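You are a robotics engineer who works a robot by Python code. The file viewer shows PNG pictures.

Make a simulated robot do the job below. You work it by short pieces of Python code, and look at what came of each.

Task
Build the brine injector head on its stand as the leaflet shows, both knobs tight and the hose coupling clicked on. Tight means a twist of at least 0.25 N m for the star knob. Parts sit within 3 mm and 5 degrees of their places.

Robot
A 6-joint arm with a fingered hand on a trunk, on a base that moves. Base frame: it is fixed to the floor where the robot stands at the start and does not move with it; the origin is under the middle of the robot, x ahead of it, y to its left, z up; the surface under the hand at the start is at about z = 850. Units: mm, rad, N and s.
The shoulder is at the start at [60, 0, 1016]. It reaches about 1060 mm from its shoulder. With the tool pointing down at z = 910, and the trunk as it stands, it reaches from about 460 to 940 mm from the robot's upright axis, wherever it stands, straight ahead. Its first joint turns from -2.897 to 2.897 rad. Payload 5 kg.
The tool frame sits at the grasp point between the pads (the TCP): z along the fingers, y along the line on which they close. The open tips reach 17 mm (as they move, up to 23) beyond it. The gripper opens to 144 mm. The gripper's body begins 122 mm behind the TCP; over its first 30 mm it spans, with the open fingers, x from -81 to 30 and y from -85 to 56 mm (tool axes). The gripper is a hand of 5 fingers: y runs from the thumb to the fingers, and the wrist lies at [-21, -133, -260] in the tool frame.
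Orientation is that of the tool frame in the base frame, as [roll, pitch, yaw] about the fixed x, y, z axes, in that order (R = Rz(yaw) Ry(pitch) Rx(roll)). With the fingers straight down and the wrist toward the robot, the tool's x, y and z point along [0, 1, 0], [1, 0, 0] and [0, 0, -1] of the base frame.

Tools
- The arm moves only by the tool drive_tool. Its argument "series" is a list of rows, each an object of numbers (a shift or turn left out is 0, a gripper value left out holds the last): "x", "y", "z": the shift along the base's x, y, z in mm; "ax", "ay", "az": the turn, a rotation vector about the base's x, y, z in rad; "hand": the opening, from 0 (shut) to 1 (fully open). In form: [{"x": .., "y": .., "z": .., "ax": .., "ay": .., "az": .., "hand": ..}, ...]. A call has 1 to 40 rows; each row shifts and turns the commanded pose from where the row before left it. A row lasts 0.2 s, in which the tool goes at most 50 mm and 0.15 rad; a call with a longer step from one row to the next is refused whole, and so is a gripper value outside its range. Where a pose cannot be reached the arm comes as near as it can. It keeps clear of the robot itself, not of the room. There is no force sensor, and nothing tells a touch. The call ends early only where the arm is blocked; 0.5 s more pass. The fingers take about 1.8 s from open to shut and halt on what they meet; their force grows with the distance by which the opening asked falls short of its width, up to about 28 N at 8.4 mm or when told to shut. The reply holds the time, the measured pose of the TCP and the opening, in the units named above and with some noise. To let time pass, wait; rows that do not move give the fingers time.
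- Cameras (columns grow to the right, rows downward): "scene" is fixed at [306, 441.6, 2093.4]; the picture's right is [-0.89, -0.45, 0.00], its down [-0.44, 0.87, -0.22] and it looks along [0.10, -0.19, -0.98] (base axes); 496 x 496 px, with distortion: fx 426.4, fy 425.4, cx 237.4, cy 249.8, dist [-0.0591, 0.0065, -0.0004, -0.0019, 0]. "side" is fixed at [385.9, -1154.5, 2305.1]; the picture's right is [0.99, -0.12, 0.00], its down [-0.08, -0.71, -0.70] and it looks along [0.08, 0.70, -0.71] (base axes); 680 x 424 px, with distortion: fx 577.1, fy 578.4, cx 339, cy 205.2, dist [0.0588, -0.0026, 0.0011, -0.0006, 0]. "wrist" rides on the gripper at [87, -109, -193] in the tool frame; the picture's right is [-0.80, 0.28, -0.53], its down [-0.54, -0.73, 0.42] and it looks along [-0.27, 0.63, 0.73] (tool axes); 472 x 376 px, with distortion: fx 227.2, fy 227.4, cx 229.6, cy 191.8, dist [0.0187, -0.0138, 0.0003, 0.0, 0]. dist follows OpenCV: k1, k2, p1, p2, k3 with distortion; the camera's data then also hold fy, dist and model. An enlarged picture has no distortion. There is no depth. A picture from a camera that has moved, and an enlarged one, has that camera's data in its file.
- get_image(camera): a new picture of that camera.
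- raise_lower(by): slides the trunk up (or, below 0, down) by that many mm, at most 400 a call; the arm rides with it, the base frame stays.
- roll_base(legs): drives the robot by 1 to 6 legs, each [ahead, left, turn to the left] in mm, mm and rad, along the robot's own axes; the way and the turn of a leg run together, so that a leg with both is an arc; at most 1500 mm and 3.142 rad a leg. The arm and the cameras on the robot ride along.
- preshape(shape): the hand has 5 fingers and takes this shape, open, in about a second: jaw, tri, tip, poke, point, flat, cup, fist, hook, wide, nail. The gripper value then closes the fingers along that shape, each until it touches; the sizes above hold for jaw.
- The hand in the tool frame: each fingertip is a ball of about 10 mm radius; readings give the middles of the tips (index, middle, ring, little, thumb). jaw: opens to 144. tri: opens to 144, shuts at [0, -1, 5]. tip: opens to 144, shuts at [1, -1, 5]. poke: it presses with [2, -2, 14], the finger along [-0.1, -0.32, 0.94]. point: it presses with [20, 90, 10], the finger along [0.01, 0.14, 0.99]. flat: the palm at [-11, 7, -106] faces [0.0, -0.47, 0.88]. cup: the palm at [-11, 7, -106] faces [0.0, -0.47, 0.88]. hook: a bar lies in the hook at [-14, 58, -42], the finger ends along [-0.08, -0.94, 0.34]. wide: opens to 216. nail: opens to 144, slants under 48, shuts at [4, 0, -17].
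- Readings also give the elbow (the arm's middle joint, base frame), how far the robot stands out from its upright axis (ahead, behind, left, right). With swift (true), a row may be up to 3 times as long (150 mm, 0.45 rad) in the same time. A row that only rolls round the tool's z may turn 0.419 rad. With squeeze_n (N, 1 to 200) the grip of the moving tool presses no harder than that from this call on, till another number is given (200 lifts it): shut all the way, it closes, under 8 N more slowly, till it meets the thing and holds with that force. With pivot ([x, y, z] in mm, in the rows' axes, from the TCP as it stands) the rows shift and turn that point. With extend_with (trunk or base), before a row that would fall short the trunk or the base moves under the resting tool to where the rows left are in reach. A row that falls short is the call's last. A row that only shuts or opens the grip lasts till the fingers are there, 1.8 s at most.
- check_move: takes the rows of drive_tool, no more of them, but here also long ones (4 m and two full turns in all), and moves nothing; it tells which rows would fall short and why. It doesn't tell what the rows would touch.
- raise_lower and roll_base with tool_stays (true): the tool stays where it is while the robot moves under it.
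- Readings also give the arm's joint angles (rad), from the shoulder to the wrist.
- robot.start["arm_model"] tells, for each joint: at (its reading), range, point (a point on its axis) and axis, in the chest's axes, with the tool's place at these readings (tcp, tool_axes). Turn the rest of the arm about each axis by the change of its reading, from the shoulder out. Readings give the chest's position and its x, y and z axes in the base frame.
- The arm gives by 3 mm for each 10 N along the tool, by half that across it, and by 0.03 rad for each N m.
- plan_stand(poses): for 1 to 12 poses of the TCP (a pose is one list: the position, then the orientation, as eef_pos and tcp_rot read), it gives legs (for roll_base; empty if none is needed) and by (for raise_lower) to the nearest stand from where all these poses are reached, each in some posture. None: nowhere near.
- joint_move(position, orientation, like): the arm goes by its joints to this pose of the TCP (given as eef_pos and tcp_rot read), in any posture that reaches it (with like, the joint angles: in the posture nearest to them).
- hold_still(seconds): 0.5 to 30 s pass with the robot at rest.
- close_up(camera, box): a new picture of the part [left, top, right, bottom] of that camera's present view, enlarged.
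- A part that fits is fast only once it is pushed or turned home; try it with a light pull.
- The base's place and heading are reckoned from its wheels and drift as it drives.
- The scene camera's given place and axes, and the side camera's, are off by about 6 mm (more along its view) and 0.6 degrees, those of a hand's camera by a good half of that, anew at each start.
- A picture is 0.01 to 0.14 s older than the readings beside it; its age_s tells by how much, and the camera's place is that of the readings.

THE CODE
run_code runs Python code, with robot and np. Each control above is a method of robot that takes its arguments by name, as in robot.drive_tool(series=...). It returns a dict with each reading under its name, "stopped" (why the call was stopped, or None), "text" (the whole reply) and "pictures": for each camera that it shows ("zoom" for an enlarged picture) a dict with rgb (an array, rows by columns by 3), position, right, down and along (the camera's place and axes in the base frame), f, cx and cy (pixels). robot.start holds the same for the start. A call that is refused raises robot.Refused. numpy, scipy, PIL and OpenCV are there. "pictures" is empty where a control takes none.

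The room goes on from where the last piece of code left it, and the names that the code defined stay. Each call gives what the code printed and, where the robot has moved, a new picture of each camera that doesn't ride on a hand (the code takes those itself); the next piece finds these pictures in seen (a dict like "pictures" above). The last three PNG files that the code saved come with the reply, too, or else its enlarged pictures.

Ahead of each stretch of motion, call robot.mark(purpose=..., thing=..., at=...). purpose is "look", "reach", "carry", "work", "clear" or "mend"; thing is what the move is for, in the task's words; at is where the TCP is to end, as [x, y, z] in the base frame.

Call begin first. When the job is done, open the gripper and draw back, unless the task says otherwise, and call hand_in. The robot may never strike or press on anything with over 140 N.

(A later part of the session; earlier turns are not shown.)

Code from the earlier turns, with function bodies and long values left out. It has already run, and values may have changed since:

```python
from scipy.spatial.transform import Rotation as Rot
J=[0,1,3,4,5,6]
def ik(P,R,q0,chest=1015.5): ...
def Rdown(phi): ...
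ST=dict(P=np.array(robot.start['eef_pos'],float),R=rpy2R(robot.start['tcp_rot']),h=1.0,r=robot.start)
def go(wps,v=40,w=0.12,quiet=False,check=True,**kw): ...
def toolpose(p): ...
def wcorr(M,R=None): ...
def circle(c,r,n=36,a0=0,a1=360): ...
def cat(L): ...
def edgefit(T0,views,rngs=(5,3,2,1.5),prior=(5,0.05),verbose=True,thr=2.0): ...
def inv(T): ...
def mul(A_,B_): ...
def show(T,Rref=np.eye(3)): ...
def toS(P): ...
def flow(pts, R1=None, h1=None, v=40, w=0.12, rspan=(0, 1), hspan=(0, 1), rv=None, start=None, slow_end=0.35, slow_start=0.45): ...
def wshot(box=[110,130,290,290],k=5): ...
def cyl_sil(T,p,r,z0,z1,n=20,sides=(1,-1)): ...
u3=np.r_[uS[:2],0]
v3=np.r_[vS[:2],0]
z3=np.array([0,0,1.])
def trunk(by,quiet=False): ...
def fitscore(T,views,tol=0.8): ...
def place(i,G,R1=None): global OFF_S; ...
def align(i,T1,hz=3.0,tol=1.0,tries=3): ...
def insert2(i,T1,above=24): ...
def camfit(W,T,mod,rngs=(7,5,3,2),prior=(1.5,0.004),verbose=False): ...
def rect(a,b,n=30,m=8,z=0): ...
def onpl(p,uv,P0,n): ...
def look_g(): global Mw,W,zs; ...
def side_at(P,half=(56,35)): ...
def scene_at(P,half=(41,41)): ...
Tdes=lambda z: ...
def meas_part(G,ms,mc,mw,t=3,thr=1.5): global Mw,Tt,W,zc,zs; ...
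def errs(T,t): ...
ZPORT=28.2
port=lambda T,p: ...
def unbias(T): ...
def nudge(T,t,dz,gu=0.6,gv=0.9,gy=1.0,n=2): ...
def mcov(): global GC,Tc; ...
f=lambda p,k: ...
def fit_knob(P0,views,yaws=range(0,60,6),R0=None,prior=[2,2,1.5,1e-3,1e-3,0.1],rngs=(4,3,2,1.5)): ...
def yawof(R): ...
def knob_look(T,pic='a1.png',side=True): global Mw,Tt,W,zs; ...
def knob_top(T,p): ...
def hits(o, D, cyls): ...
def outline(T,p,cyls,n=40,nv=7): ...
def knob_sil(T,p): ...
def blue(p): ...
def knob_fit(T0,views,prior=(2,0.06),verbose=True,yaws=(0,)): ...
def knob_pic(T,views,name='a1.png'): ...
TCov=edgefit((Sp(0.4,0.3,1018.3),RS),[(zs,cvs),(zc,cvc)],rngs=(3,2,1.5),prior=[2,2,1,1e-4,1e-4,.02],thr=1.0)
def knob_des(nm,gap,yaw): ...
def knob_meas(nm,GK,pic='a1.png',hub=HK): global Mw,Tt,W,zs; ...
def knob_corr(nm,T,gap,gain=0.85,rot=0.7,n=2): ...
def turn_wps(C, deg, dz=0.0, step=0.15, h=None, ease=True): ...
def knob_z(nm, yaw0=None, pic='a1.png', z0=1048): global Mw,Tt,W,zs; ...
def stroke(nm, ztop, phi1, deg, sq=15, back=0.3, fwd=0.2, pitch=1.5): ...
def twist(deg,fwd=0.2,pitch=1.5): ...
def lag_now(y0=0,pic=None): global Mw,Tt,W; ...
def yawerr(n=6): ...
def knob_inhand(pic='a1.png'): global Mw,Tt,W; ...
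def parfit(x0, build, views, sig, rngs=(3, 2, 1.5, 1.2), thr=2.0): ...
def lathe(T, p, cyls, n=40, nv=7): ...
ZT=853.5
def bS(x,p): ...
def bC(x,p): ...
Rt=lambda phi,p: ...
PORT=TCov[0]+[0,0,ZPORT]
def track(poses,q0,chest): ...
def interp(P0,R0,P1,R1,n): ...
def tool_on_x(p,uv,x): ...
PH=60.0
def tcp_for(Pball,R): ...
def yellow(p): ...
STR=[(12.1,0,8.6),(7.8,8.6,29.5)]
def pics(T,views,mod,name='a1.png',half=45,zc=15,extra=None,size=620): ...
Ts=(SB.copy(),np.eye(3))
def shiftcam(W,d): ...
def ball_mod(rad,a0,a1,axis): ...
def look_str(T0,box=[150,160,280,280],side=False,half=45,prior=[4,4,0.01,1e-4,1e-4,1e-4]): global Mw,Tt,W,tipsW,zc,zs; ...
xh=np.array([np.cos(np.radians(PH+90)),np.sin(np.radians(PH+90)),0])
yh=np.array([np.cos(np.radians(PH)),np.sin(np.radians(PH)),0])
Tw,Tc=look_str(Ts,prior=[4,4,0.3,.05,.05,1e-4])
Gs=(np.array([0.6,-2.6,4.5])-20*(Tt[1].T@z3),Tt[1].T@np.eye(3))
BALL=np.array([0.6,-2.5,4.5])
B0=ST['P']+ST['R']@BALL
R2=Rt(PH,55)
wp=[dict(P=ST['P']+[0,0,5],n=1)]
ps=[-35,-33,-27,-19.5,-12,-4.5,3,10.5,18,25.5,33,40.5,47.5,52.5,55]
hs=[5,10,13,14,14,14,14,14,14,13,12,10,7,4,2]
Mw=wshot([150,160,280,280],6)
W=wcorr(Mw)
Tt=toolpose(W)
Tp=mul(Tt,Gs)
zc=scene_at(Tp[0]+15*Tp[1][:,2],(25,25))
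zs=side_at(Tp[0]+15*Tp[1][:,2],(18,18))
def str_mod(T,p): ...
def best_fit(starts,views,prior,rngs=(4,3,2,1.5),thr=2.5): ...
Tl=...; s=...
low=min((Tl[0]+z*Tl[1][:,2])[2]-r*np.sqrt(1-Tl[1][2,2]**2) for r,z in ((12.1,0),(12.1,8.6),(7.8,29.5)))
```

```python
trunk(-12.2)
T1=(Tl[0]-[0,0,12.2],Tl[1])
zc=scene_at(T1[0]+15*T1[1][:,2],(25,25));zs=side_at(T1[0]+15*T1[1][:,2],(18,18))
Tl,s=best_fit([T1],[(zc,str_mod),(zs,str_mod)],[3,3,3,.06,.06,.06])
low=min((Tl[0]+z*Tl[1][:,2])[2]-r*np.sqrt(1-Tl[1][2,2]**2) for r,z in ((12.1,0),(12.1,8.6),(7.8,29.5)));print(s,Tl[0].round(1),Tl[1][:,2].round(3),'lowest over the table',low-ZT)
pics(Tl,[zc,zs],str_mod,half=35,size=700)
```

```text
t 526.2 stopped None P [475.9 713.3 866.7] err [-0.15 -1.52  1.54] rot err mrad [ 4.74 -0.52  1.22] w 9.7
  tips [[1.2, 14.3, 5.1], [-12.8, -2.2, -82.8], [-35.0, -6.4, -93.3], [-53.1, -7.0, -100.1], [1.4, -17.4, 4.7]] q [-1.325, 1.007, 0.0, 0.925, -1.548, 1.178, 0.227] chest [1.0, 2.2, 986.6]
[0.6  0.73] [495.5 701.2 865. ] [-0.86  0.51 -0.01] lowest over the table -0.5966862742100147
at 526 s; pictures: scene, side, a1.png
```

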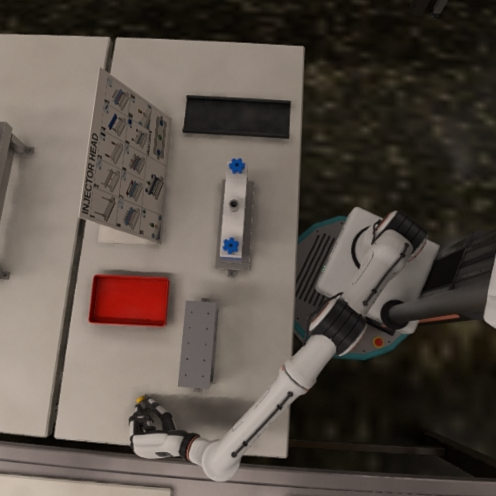

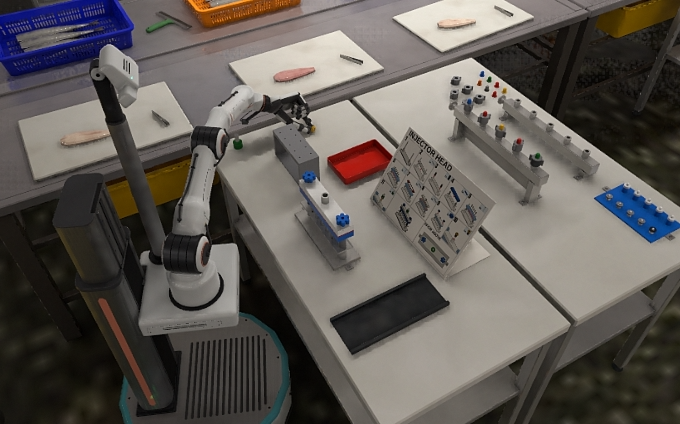

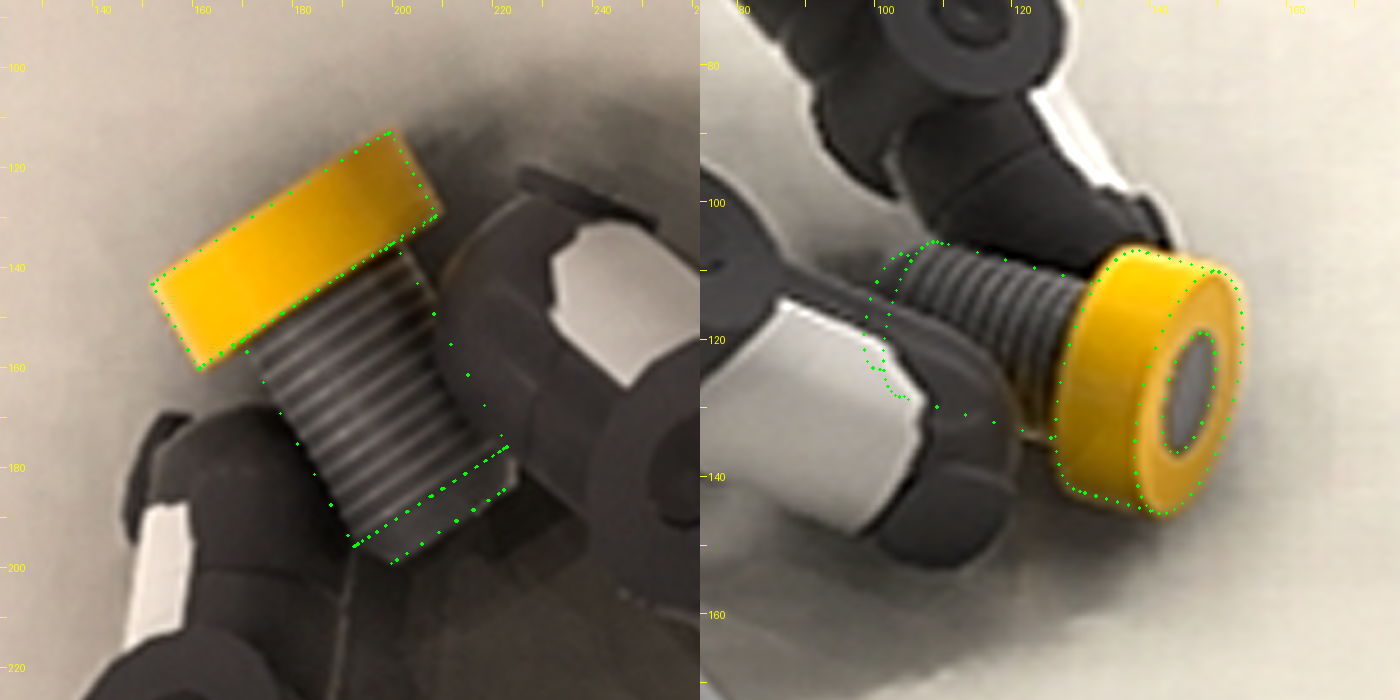

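```python
robot.mark(purpose='clear',thing='strainer, let go to regrip at its flange',at=ST['P'].tolist())
go([dict(h=0.11,n=1),dict(h=0.14,n=1),dict(h=0.18,n=1),dict(h=0.24,n=1)])
def lying(Tl,pic='a1.png',starts=None):
    global zc,zs
    zc=scene_at(Tl[0]+15*Tl[1][:,2],(25,25));zs=side_at(Tl[0]+15*Tl[1][:,2],(18,18))
    T,s=best_fit(starts or [Tl],[(zc,str_mod),(zs,str_mod)],[3,3,3,.1,.1,.1],rngs=(6,4,3,2,1.5))
    print(s,T[0].round(1),T[1][:,2].round(3),'heights',[round((T[0]+z*T[1][:,2])[2]-r*np.sqrt(1-T[1][2,2]**2)-ZT,1) for r,z in ((12.1,0),(12.1,8.6),(7.8,29.5))])
    pics(T,[zc,zs],str_mod,half=40,size=700,name=pic);return T
def turned(T,rv,about=8.6,d=(0,0,0)):
    c=T[0]+about*T[1][:,2];Rd=Rot.from_rotvec(rv).as_matrix();return (c+Rd@(T[0]-c)+np.array(d),Rd@T[1])
Tn=turned(Tl,-yh*np.radians(11)*np.sign(np.cross(yh,xh)[2]*1.0)*-1)
if Tn[1][2,2]>0: Tn=turned(Tl,-yh*np.radians(11)*np.sign(np.cross(yh,xh)[2]*1.0))
Tl=lying(Tl,starts=[Tl]+[(Tn[0]+k*yh,Tn[1]) for k in (-4,-2,0,2,4)])
```

```text
check: every row is in reach
fingertips at the last pose, as now bent (base frame): [[486.0, 725.0, 862.0], [421.0, 743.0, 924.0], [423.0, 737.0, 948.0], [427.0, 734.0, 967.0], [469.0, 698.0, 863.0]]
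t 528.6 stopped None P [476.1 713.3 866.5] err [ 0.05 -1.52  1.34] rot err mrad [ 5.74  0.04 -1.96] w 30.6
  tips [[0.3, 25.6, 6.1], [-12.9, -5.1, -67.7], [-35.1, -10.5, -78.4], [-51.9, -10.8, -88.4], [0.0, -29.1, 4.1]] q [-1.325, 1.007, 0.0, 0.925, -1.548, 1.178, 0.227] chest [1.0, 2.3, 986.6]
[0.74 0.81] [492.9 699.8 867.5] [-0.83  0.51 -0.21] heights [np.float64(2.1), np.float64(0.3), np.float64(0.1)]
at 529 s; pictures: scene, side, a1.png
```

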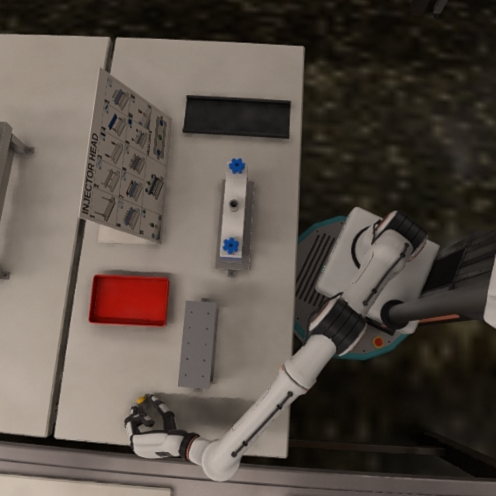

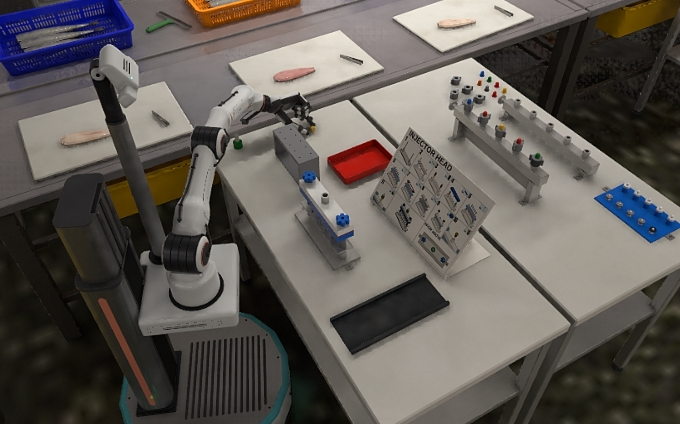

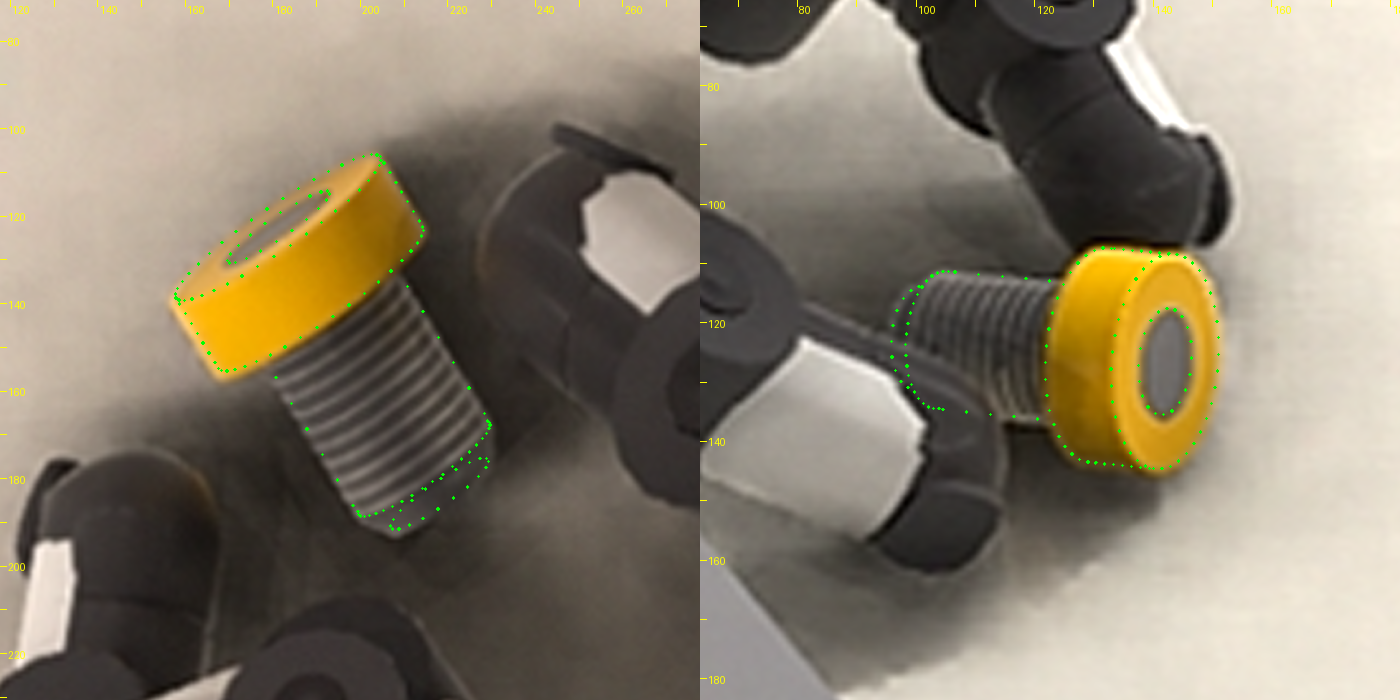

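```python
ax=Tl[1][:,2];PH=float(np.degrees(np.arctan2(ax[1],ax[0]))-90);print(PH)
xh=np.array([np.cos(np.radians(PH+90)),np.sin(np.radians(PH+90)),0]);yh=np.array([np.cos(np.radians(PH)),np.sin(np.radians(PH)),0])
F=Tl[0]+4.3*ax
BALL=np.array([0.4,-1.8,4.7]);B0=ST['P']+ST['R']@BALL;B1=F-np.array([-1.6,1.0,1.5])+[0,0,3.0];print(B0,B1)
robot.mark(purpose='reach',thing='strainer by its flange',at=(F-Rt(PH,-35)@BALL).tolist())
ps=[54,50,43,35.5,28,20.5,13,5.5,-2,-9.5,-17,-24,-30,-34,-35];hs=[3,7,9,10,10,10,10,10,10,10,9,7,4,1.5,0]
wp=[]
for i,(p_,h_) in enumerate(zip(ps,hs)):
    f=np.clip((i-2)/10,0,1);f=f*f*(3-2*f);g=min(1,(i+1)/8);R=Rt(60+(PH-60)*g,p_)
    wp.append(dict(P=B0+(B1-B0)*f+[0,0,h_]-R@BALL,R=R,h=0.24+0.06*min(1,(i+1)/2),n=1))
go(wp)
Tw,Tc=look_str(Tl,prior=[4,4,0.01,1e-4,1e-4,1e-4])
print('flange centre in hand',(Tt[1].T@(Tw[0]+4.3*Tw[1][:,2]-Tt[0])).round(1))
```

```text
58.26122392713512
[478.29 711.45 862.14] [490.88 701.01 868.05]
check: every row is in reach
fingertips at the last pose, as now bent (base frame): [[505.0, 725.0, 868.0], [532.0, 671.0, 921.0], [551.0, 654.0, 917.0], [567.0, 643.0, 915.0], [477.0, 678.0, 870.0]]
t 532.7 stopped None P [493.6 701.5 871.6] err [-0.8   0.55 -0.07] rot err mrad [ 0.65 -1.42 -1.56] w 40.3
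  tips [[-0.6, 31.3, 5.8], [-12.9, -5.1, -67.7], [-35.1, -10.5, -78.4], [-51.9, -10.8, -88.4], [0.3, -33.2, 3.5]] q [-0.78, 0.927, 0.0, 0.967, 0.637, 0.988, -0.771] chest [2.0, 2.2, 985.3]
wrist [-0.21  0.08 -0.  ] 0.31 scene [-0.17  0.03 -0.  ] 0.71
flange centre in hand [-0.2 -2.2  7.9]
at 533 s; pictures: scene, side, a1.png
```

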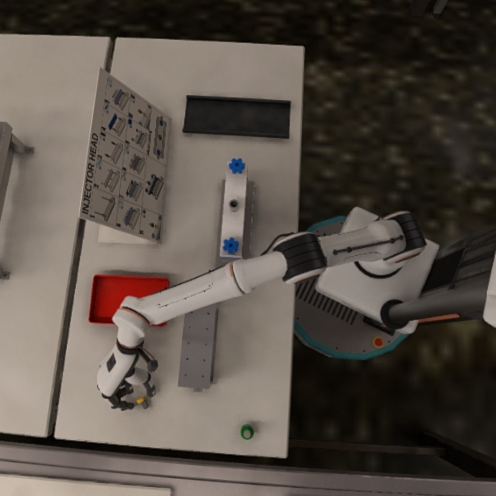

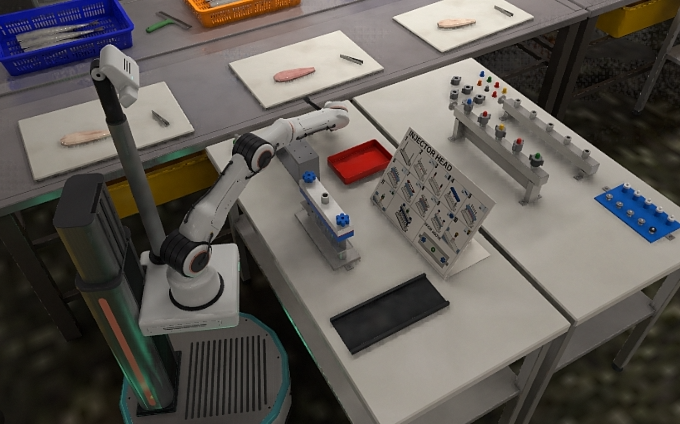

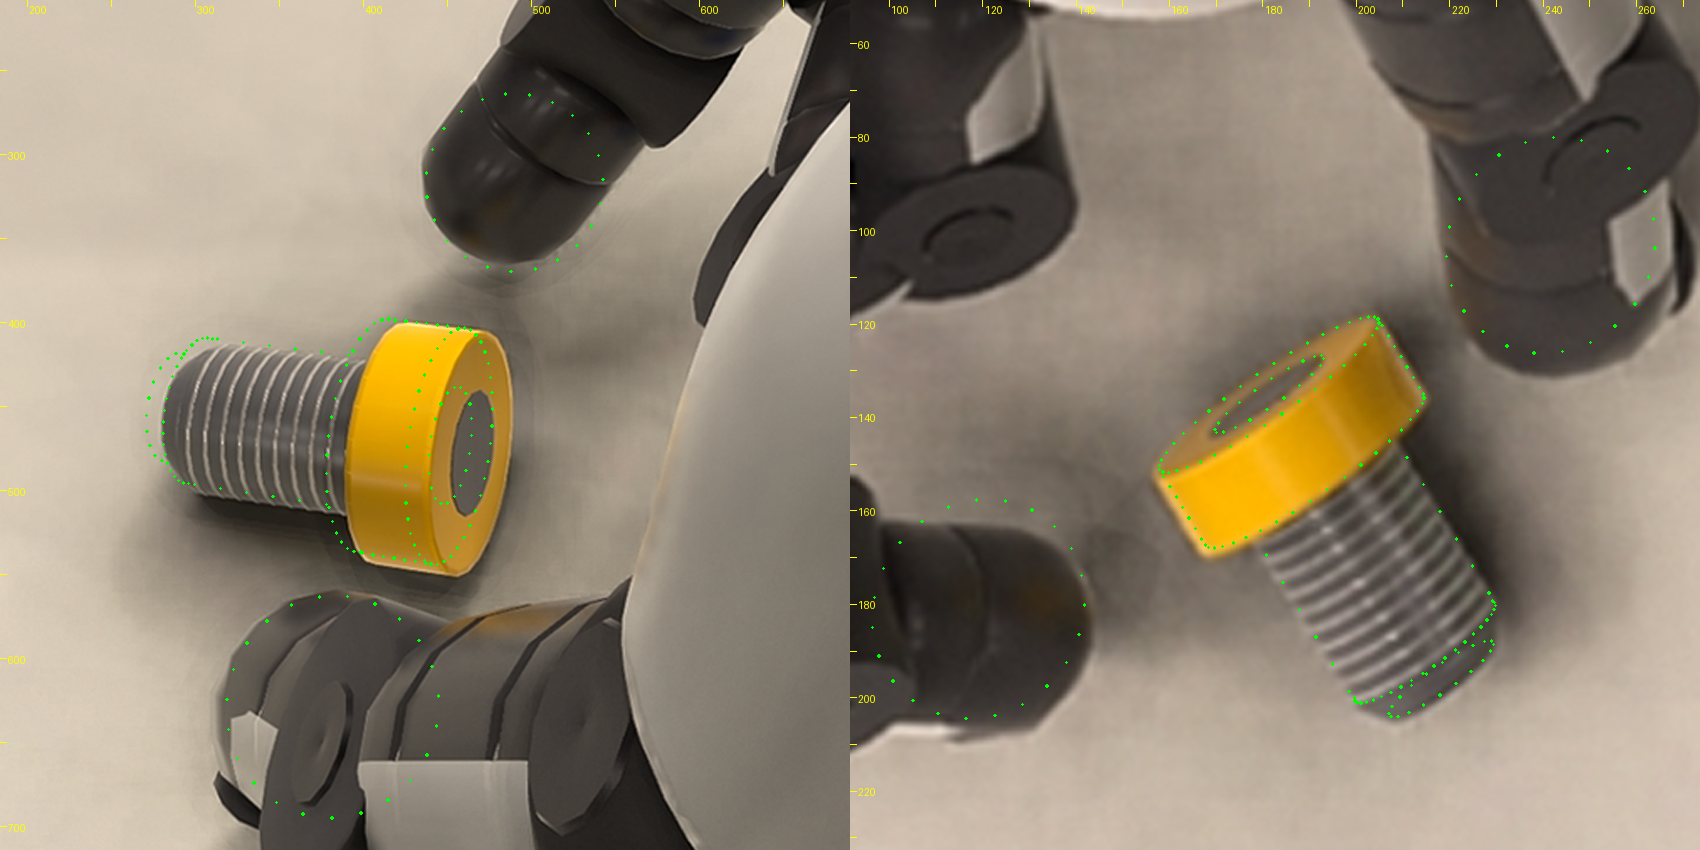

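```python
def fl_mod(T,p):
    Pm,Tm=outline(T,p,[(0,0,12.1,0,8.6)],n=48,nv=5);o=T[1].T@(p['position']-T[0])
    if o[2]<0: return cat([(Pm,Tm),circle((0,0,0),5.8,24)])
    return Pm,Tm
Wy=yellow(W)
Tw,s=best_fit([(Tl[0]+np.array([a,b,0.]),Tl[1]) for a in (-2,0,2) for b in (-2,0,2)],[(Wy,fl_mod)],[4,4,0.01,1e-4,1e-4,1e-4],rngs=(10,6,3,2),thr=4)
print(s,(Tw[0]-Tl[0]).round(2));g=Tt[1].T@(Tw[0]+4.3*Tw[1][:,2]-Tt[0]);print('flange centre in hand',g.round(2),'from balls (along, across, up)',[round(float((Tt[1]@(g-BALL))@e),2) for e in (xh,yh,z3)])
Tw2,s=best_fit([Tw],[(Wy,fl_mod)],[4,4,4,.02,.02,.02],rngs=(3,2),thr=4)
print(s,(Tw2[0]-Tl[0]).round(2));g=Tt[1].T@(Tw2[0]+4.3*Tw2[1][:,2]-Tt[0]);print('free: flange centre in hand',g.round(2),[round(float((Tt[1]@(g-BALL))@e),2) for e in (xh,yh,z3)])
pics(Tw,[W],fl_mod,half=30,size=700)
```

```text
[0.53] [ 1.38 -1.68  0.  ]
flange centre in hand [-2.11 -2.88  6.6 ] from balls (along, across, up) [-0.97, -1.08, -2.99]
[0.79] [ 0.89 -4.55  5.98]
free: flange centre in hand [ 0.44 -5.61  1.05] [-2.05, -3.81, 3.02]
at 533 s; pictures: a1.png
```

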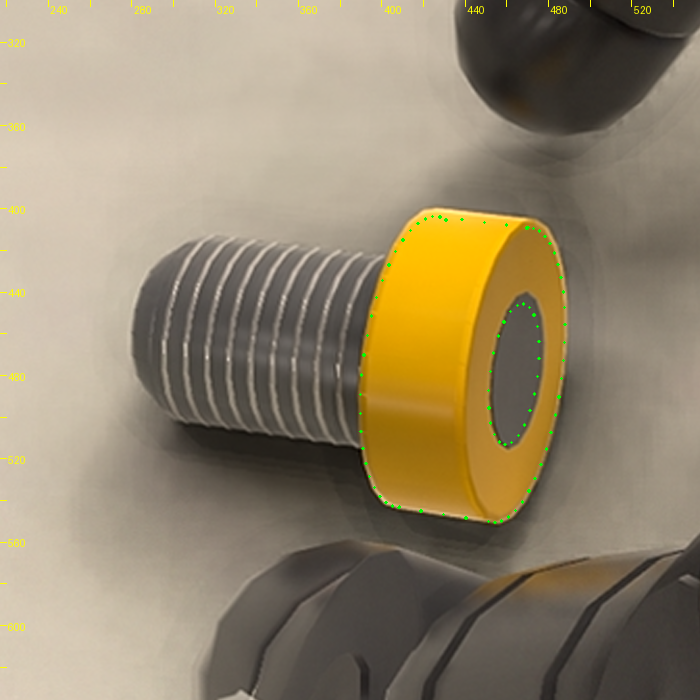

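```python
STR=[(12.45,0,9.0),(7.95,9.0,29.8)]
def fl_mod(T,p):
    Pm,Tm=outline(T,p,[(0,0,12.45,0,9.0)],n=48,nv=5);o=T[1].T@(p['position']-T[0])
    if o[2]<0: return cat([(Pm,Tm),circle((0,0,0),6.25,24)])
    return Pm,Tm
trunk(-3.4,quiet=True)
go([dict(h=0,n=1)],squeeze_n=8)
Mw=wshot([150,160,280,280],6);W=wcorr(Mw);Tt=toolpose(W);Wy=yellow(W);zc=scene_at(F,(25,25))
Tw2,s=best_fit([(Tw[0]+np.array([a,b,0.]),Tw[1]) for a in (-2,0,2) for b in (-2,0,2)],[(Wy,fl_mod)],[3,3,1,.05,.05,.05],rngs=(8,5,3,2),thr=4)
Gs=mul(inv(Tt),Tw2);print(s,'flange centre in hand',(Gs[0]+4.5*Gs[1][:,2]).round(1),'axis in hand',Gs[1][:,2].round(3),'world',Tw2[1][:,2].round(3))
pics(Tw2,[W,zc],str_mod,half=40,size=800)
```

```text
check: every row is in reach
fingertips at the last pose, as now bent (base frame): [[507.0, 729.0, 864.0], [532.0, 671.0, 917.0], [551.0, 654.0, 913.0], [567.0, 642.0, 911.0], [475.0, 674.0, 866.0]]
t 534.6 stopped None P [493.7 700.8 868.3] err [-0.7  -0.15  0.03] rot err mrad [ 1.18 -0.57 -0.56] w 20.8
  tips [[1.1, 17.3, 5.3], [-12.0, -6.0, -70.4], [-34.5, -10.4, -82.7], [-51.1, -10.7, -91.5], [0.4, -22.8, 5.0]] q [-0.78, 0.925, 0.0, 0.965, 0.634, 0.988, -0.77] chest [1.4, 2.0, 982.3]
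[0.61] flange centre in hand [-0.  -3.9  2.6] axis in hand [ 0.68 -0.03  0.73] world [-0.85  0.49 -0.21]
at 535 s; pictures: scene, side, a1.png
```

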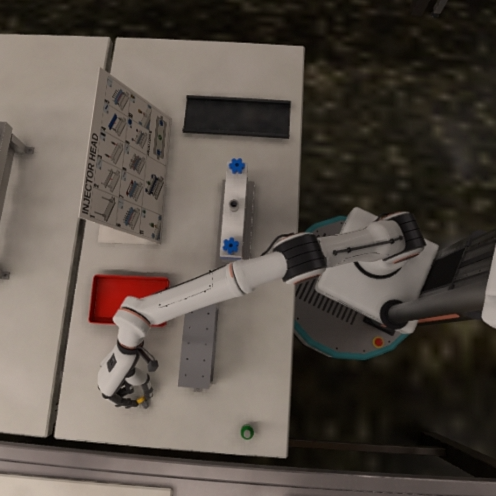

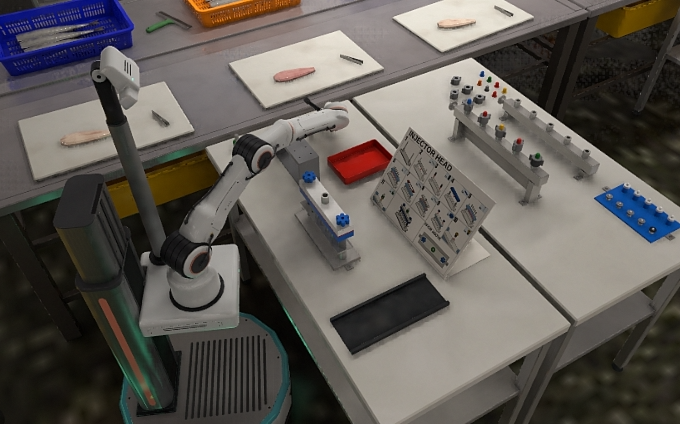

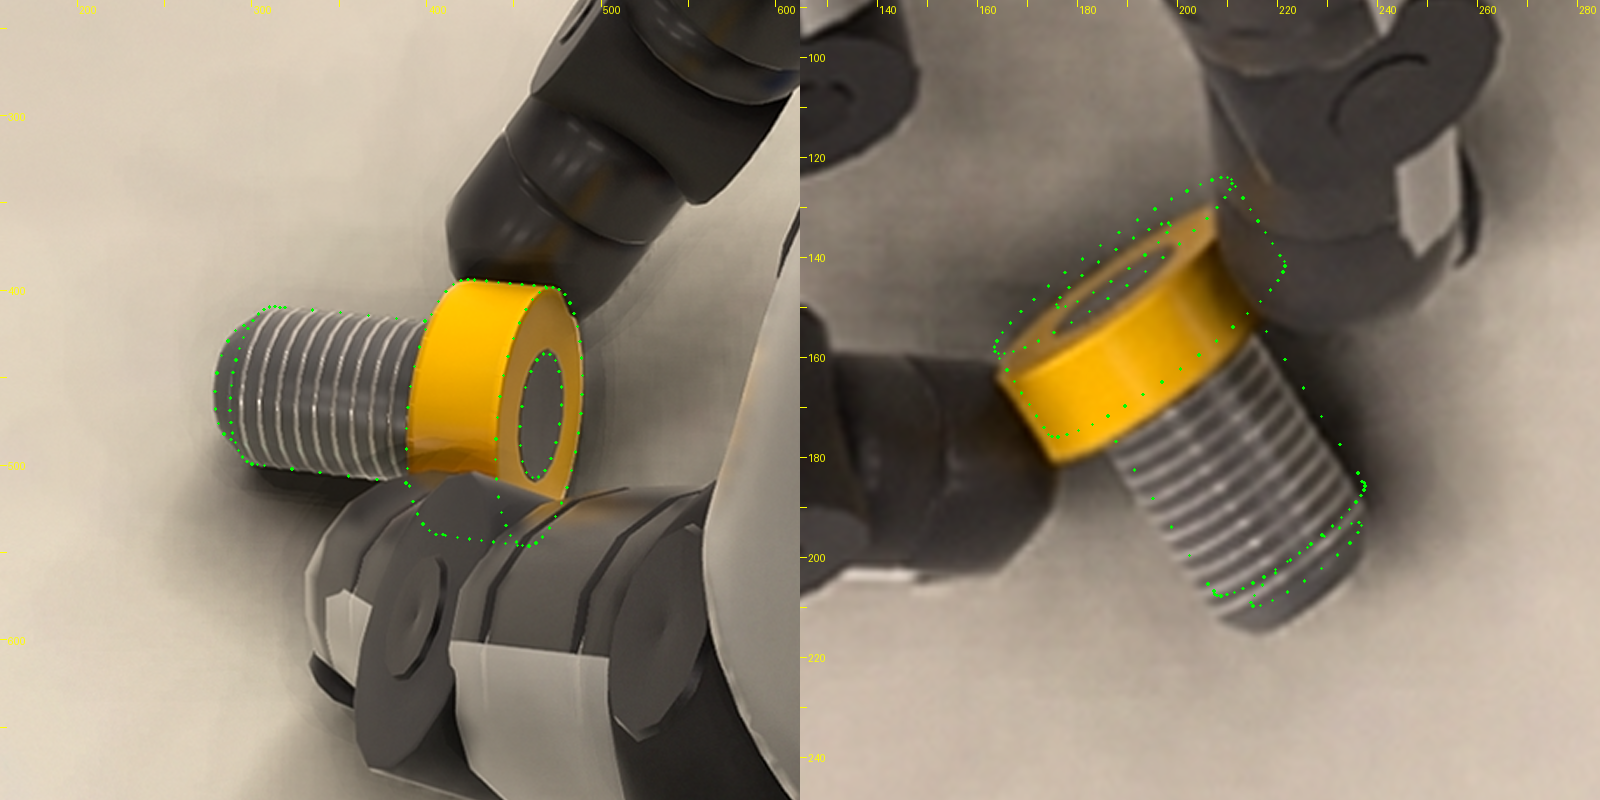

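```python
Gs=(Gs[0]+1.6*np.array([-0.36,0.44,0.82]),Gs[1])
def R_place(phi,G):
    R=Rt(phi,43);a=R@G[1][:,2];rv=np.cross(a,[0,0,-1.]);rv*=np.arcsin(np.linalg.norm(rv))/np.linalg.norm(rv);return Rot.from_rotvec(rv).as_matrix()@R
R3=R_place(22.7,Gs);print((R3@Gs[1][:,2]).round(3))
P3=PORT+[0,0,33+14]-R3@Gs[0]-np.array([1.0,-1.0,0.5]);print(P3)
P0=ST['P'].copy()
wp=flow([P0+[0,0,30],np.array([505,610,1020.]),np.array([512,400,1115.]),P3+[6,70,28],P3],R1=R3,v=36,w=0.1,rspan=(0.04,0.9))
q=np.array(ST['r']['joint angles'])
for w_ in wp:
    q,e=ik(w_['P'],w_['R'],q,982.3);tip=w_['P']+w_['R']@(Gs[0]+33*Gs[1][:,2]);cam=w_['P']+w_['R']@np.array([87,-109,-193.]);th=w_['P']+w_['R']@np.array([0,-70,-100.]);kn=w_['P']+w_['R']@np.array([-68,12,-46.])
    print(round(e,1),q[J].round(2),'tip',toS(tip).round(0),'cam',toS(cam).round(0),'thumb',toS(th).round(0),'knuckle',toS(kn).round(0))
```

```text
[ 0.  0. -1.]
[ 487.29  140.31 1091.33]
0.0 [-0.78  0.92  0.94  0.6   1.02 -0.75] tip [539. 205. 875.] cam [ 422.  160. 1092.] thumb [430. 202. 966.] knuckle [457. 283. 883.]
0.0 [-0.78  0.84  0.97  0.5   1.02 -0.66] tip [525. 202. 905.] cam [ 421.  150. 1128.] thumb [ 421.  194. 1002.] knuckle [442. 278. 919.]
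0.0 [-0.79  0.75  1.01  0.35  1.03 -0.56] tip [506. 197. 933.] cam [ 423.  136. 1161.] thumb [ 411.  184. 1038.] knuckle [422. 270. 956.]
0.0 [-0.8   0.68  1.04  0.21  1.05 -0.46] tip [484. 192. 958.] cam [ 422.  122. 1191.] thumb [ 399.  173. 1070.] knuckle [401. 261. 990.]
0.0 [-0.81  0.6   1.07  0.06  1.07 -0.39] tip [459. 186. 981.] cam [ 418.  107. 1216.] thumb [ 384.  160. 1099.] knuckle [ 376.  251. 1021.]
0.0 [-0.82  0.53  1.11 -0.07  1.11 -0.32] tip [ 432.  178. 1001.] cam [ 413.   92. 1236.] thumb [ 367.  147. 1123.] knuckle [ 350.  239. 1050.]
0.0 [-0.82  0.46  1.15 -0.2   1.14 -0.27] tip [ 403.  169. 1018.] cam [ 405.   76. 1251.] thumb [ 349.  132. 1144.] knuckle [ 323.  226. 1075.]
0.0 [-0.83  0.39  1.2  -0.32  1.17 -0.23] tip [ 372.  159. 1033.] cam [ 397.   60. 1262.] thumb [ 330.  117. 1162.] knuckle [ 296.  212. 1098.]
0.0 [-0.84  0.33  1.24 -0.44  1.21 -0.19] tip [ 340.  149. 1046.] cam [ 387.   45. 1270.] thumb [ 310.  102. 1177.] knuckle [ 268.  197. 1118.]
0.0 [-0.85  0.27  1.3  -0.56  1.24 -0.16] tip [ 308.  138. 1058.] cam [ 376.   30. 1274.] thumb [ 290.   87. 1190.] knuckle [ 240.  182. 1137.]
0.0 [-0.86  0.2   1.36 -0.68  1.27 -0.13] tip [ 275.  126. 1068.] cam [ 364.   15. 1275.] thumb [ 270.   71. 1199.] knuckle [ 213.  165. 1154.]
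0.0 [-0.86  0.14  1.42 -0.79  1.3  -0.1 ] tip [ 242.  113. 1076.] cam [ 351.   -0. 1272.] thumb [ 249.   55. 1206.] knuckle [ 185.  148. 1168.]
0.0 [-0.87  0.08  1.5  -0.9   1.32 -0.07] tip [ 209.   99. 1082.] cam [ 336.  -15. 1266.] thumb [ 228.   38. 1209.] knuckle [ 158.  130. 1179.]
0.0 [-0.88  0.02  1.58 -1.01  1.34 -0.03] tip [ 175.   85. 1086.] cam [ 321.  -30. 1255.] thumb [ 207.   20. 1209.] knuckle [ 132.  111. 1187.]
0.0 [-0.89 -0.04  1.67 -1.12  1.36  0.01] tip [ 141.   69. 1086.] cam [ 304.  -45. 1240.] thumb [ 185.    3. 1205.] knuckle [ 106.   91. 1192.]
0.0 [-0.89 -0.1   1.77 -1.23  1.38  0.06] tip [ 108.   53. 1085.] cam [ 286.  -60. 1221.] thumb [ 163.  -15. 1197.] knuckle [  80.   71. 1193.]
0.0 [-0.89 -0.16  1.87 -1.34  1.4   0.11] tip [  74.   37. 1081.] cam [ 267.  -73. 1199.] thumb [ 141.  -32. 1187.] knuckle [  55.   52. 1192.]
0.0 [-0.87 -0.23  1.97 -1.38  1.37  0.13] tip [  42.   21. 1075.] cam [ 241.  -87. 1184.] thumb [ 114.  -48. 1177.] knuckle [  27.   34. 1186.]
0.0 [-0.81 -0.3   2.06 -1.36  1.31  0.14] tip [  12.    5. 1065.] cam [ 211. -103. 1174.] thumb [  84.  -64. 1167.] knuckle [  -3.   18. 1176.]
0.0 [-0.79 -0.33  2.09 -1.35  1.28  0.14] tip [   2.   -0. 1060.] cam [ 200. -108. 1170.] thumb [  73.  -69. 1162.] knuckle [ -13.   13. 1172.]
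at 535 s; pictures: none, as the robot has not moved
```

```python
robot.mark(purpose='carry',thing='strainer into the port',at=(P3-[0,0,37]).tolist())
go(wp)
Mw=wshot([120,150,280,290],6);W=wcorr(Mw);Tt=toolpose(W);Tp=mul(Tt,Gs)
zs=side_at(PORT+[0,0,18],(25,22));zc=scene_at(PORT+[0,0,18],(25,25))
Pp=TCov[0]+port(0,0)[0]@TCov[1].T
pics(Tp,[W,zs],str_mod,half=60,zc=40,extra=Pp,size=900)
```

```text
check: every row is in reach
fingertips at the last pose, as now bent (base frame): [[505.0, 145.0, 1088.0], [464.0, 173.0, 1151.0], [463.0, 163.0, 1175.0], [464.0, 157.0, 1193.0], [467.0, 129.0, 1088.0]]
t 539.8 stopped None P [ 486.8  141.1 1089.9] err [-0.49  0.79 -1.43] rot err mrad [ 1.04 -3.88 -1.84] w 19.7
  tips [[1.1, 17.3, 5.3], [-11.6, -2.9, -83.5], [-36.1, -6.7, -93.1], [-51.4, -6.8, -100.2], [1.1, -22.5, 3.5]] q [-0.784, -0.333, 0.0, 2.094, -1.347, 1.274, 0.147] chest [0.3, 0.4, 982.7]
at 540 s; pictures: scene, side, a1.png
```

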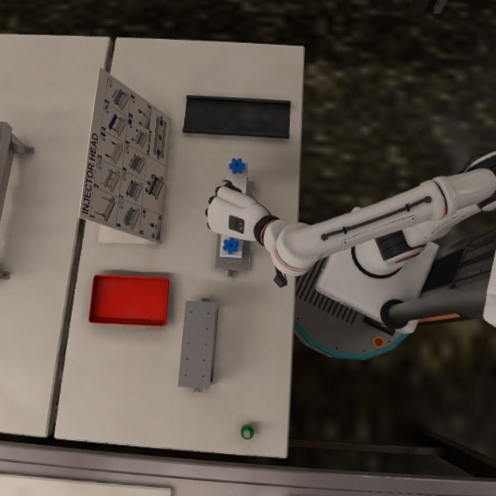

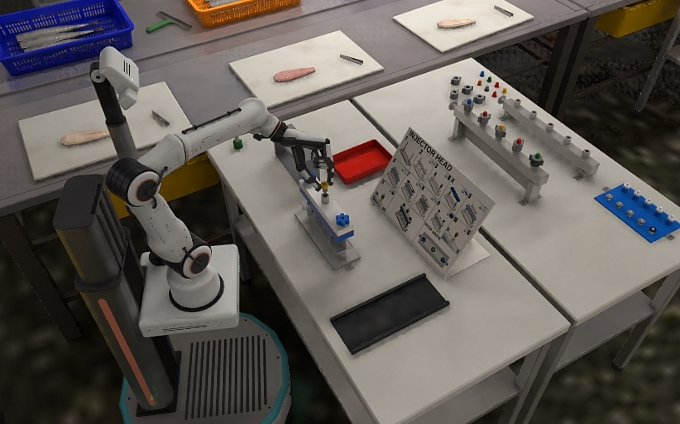

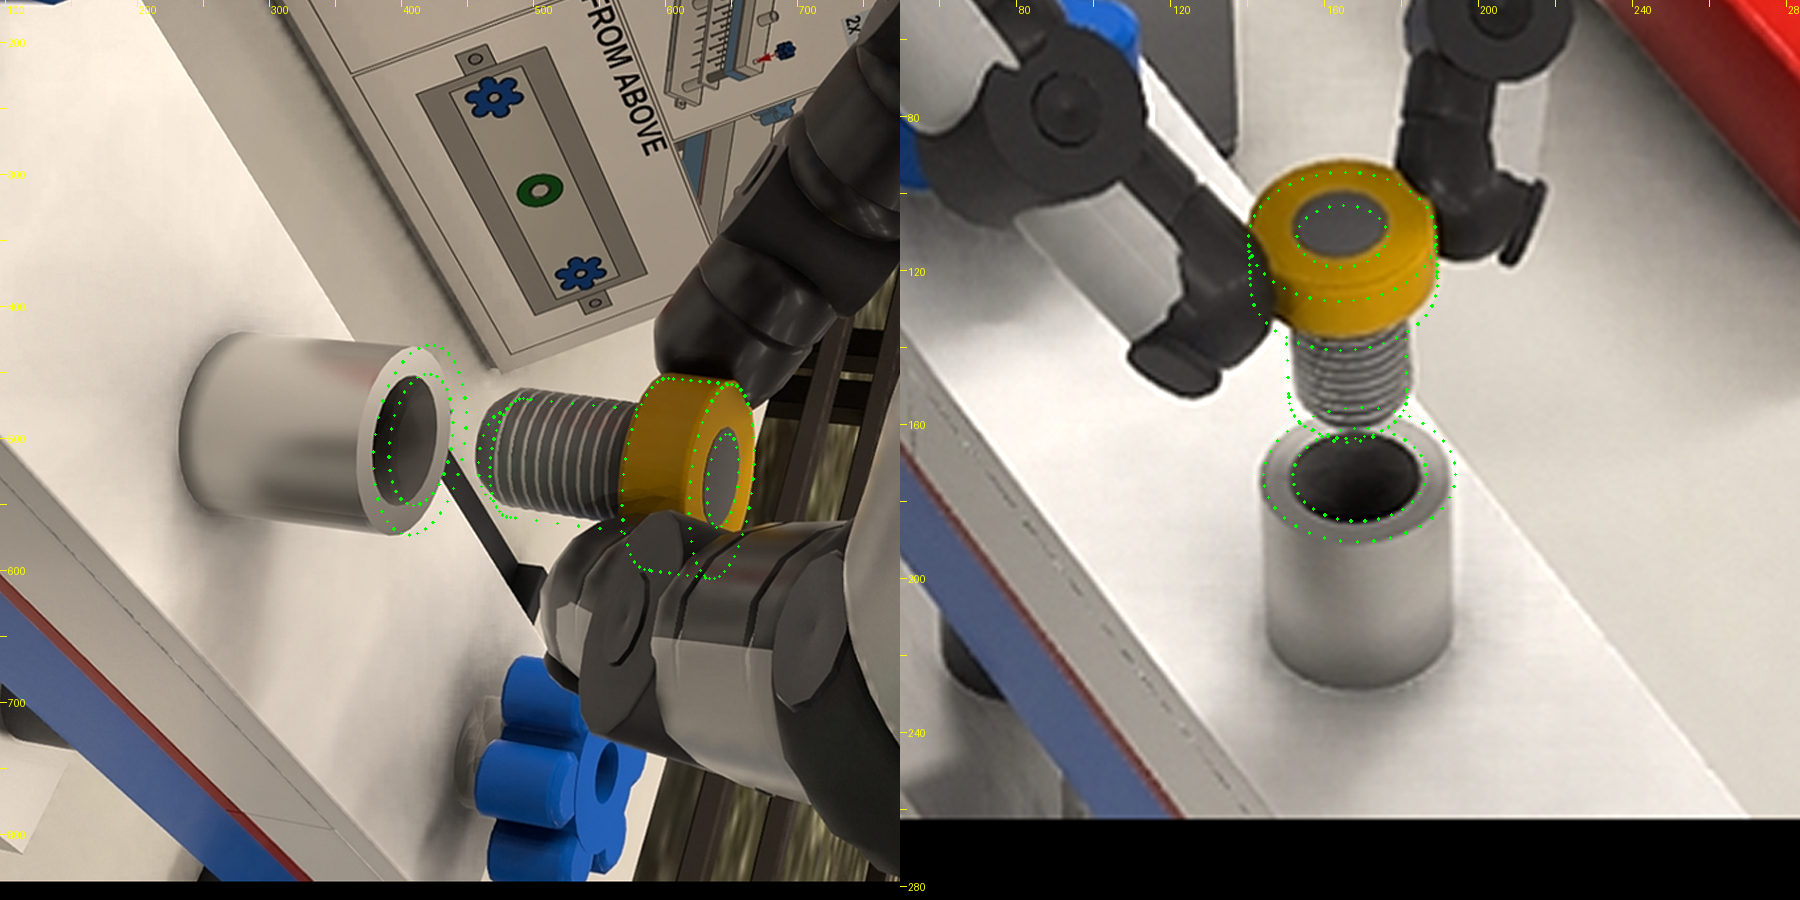

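```python
Tport=(PORT.copy(),Rdown(0))
def port_mod(T,p):
    Pm,Tm,vis=lathe(T,p,[(12.9,0,ZPORT)],n=48,nv=8);return cat([(Pm[vis],Tm[vis]),circle((0,0,0),8.8,36)])
def tie(p,T,mod,starts,prior=(2.5,1e-5),rngs=(6,4,3,2),thr=2.0):
    # shift the camera so that the known part lies on its picture
    T2,s=best_fit([(T[0]+np.array(d,float),T[1]) for d in starts],[(p,mod)],prior,rngs=rngs,thr=thr);return shiftcam(p,T[0]-T2[0]),(T[0]-T2[0]).round(2),s
def mesh_mod(T,p):
    a=cyl_sil(T,p,7.95,11,29,14);o=T[1].T@(p['position']-T[0]);Pm,Tm=outline(T,p,[(0,0,7.95,9,29.8),(0,0,6.2,29.8,33)],n=36,nv=3);m=Pm[:,2]>29
    return cat([a,(Pm[m],Tm[m])])
def str_meas(G,pic='a1.png'):
    global Mw,W,Tt,zs
    Mw=wshot([120,150,280,290],6);W0=wcorr(Mw);zs=side_at(PORT+[0,0,18],(25,22))
    W,d,s=tie(W0,Tport,port_mod,[(0,0,0),(0,0,-2),(0,0,-3),(1,0,-2),(-1,0,-2)],prior=[1.5,1.5,2.5,1e-5,1e-5,1e-5]);print('wrist tie',d,s)
    zs,d,s=tie(zs,Tport,port_mod,[(0,0,0)],prior=(0.7,1e-5),rngs=(2,1.5));print('side tie',d,s)
    Tt=toolpose(W);T0=mul(Tt,G);V=[(yellow(W),fl_mod),(yellow(zs),fl_mod),(W,mesh_mod),(zs,mesh_mod)]
    T,s=best_fit([(T0[0]+np.array(d,float),T0[1]) for d in ((0,0,0),(0,0,1),(0,0,-1))],V,[2,2,2,.05,.05,.05],rngs=(5,3,2,1.5),thr=3)
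    tip=T[0]+33*T[1][:,2];a=T[1][:,2]
    print(s,'tip-port uvz',(toS(tip)-toS(PORT)).round(2),'flange-port',(toS(T[0])-toS(PORT)).round(2),'tilt deg',np.degrees([a@u3,a@v3]).round(1))
    if pic: pics(T,[W,zs],str_mod,name=pic,half=50,zc=35 if tip[2]>PORT[2] else 20,extra=Tport[0]+port_mod(Tport,W)[0][-36:]@Tport[1].T,size=850)
    return T,mul(inv(Tt),T)
Ts2,Gs=str_meas(Gs);print(show(Gs))
```

```text
wrist tie [ 0.69 -0.1   2.24] [0.88]
side tie [0.72 0.11 0.24] [0.97]
[0.46 0.7  0.76 0.75] tip-port uvz [ 0.45  0.75 14.06] flange-port [ 0.48 -0.72 47.03] tilt deg [-0.1  2.5]
P [-2.99 -2.97  0.17] rot(deg) [10.79 42.02 28.93]
at 540 s; pictures: a1.png
```

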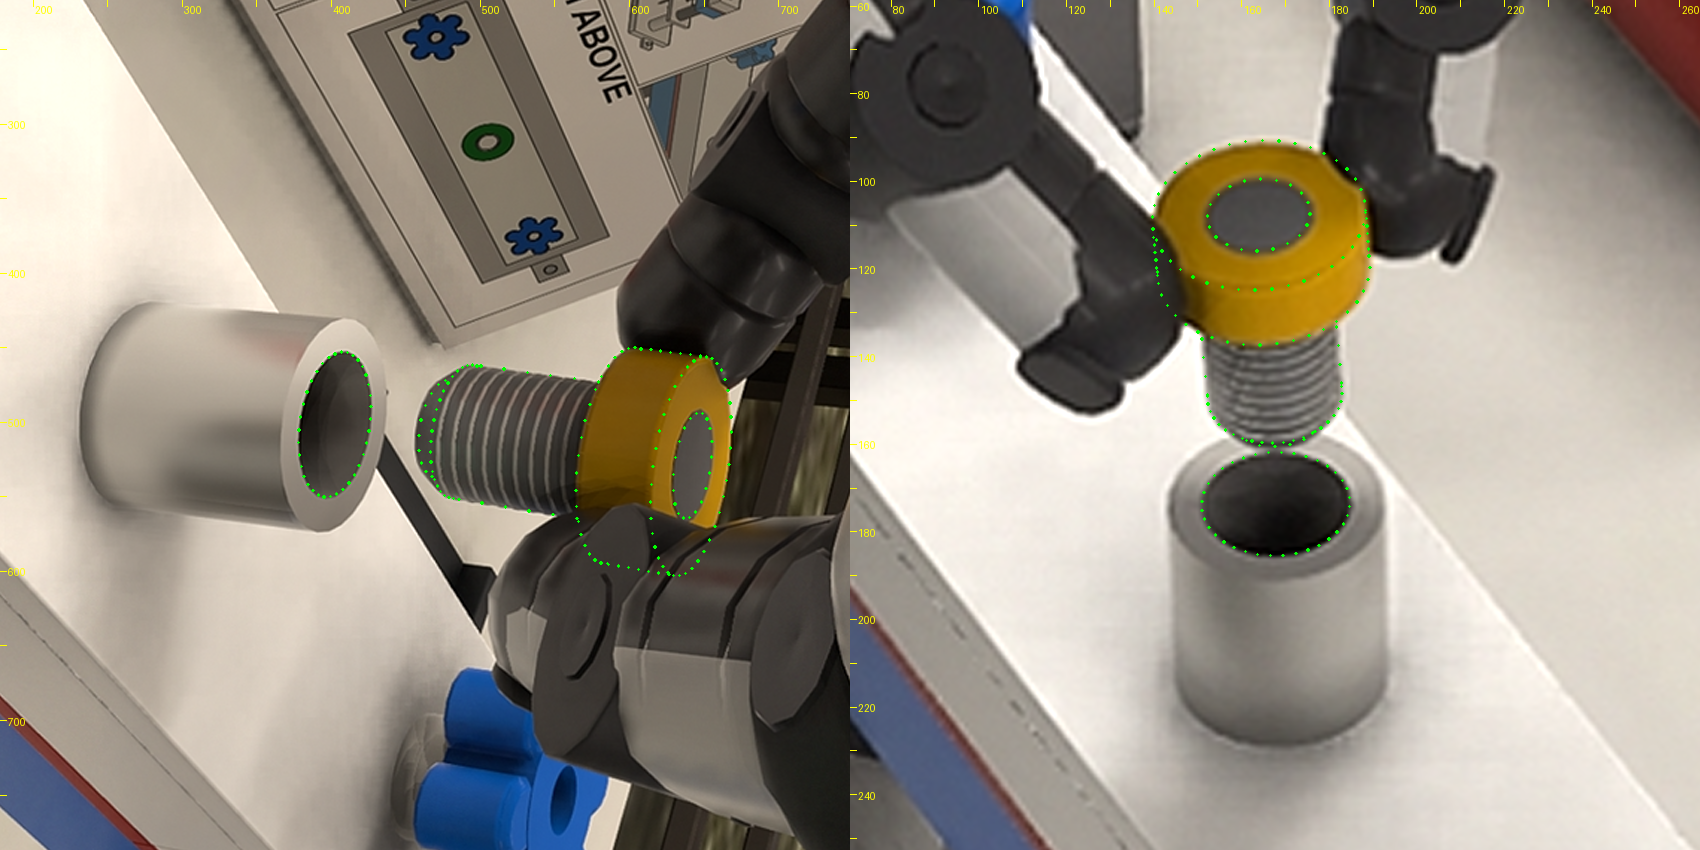

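```python
trunk(-22.0,quiet=True)
def mesh_mod(T,p):
    zin=min(29,(T[0][2]-PORT[2])-2)
    return cyl_sil(T,p,7.95,11,max(zin,11.5),10)
Ts2,Gs2=str_meas(Gs);print(show(Gs2),ST['mP']-ST['P'])
```

```text
wrist tie [ 1.4  -0.24  2.35] [0.76]
side tie [0.73 0.17 0.29] [0.75]
[0.44 0.78 0.4  0.6 ] tip-port uvz [-0.12  1.53 -7.64] flange-port [ 0.57  0.17 25.32] tilt deg [-1.2  2.4]
P [-3.1  -2.53  0.66] rot(deg) [11.46 40.82 31.05] [ 0.71 -0.41 -1.13]
at 541 s; pictures: scene, side, a1.png
```

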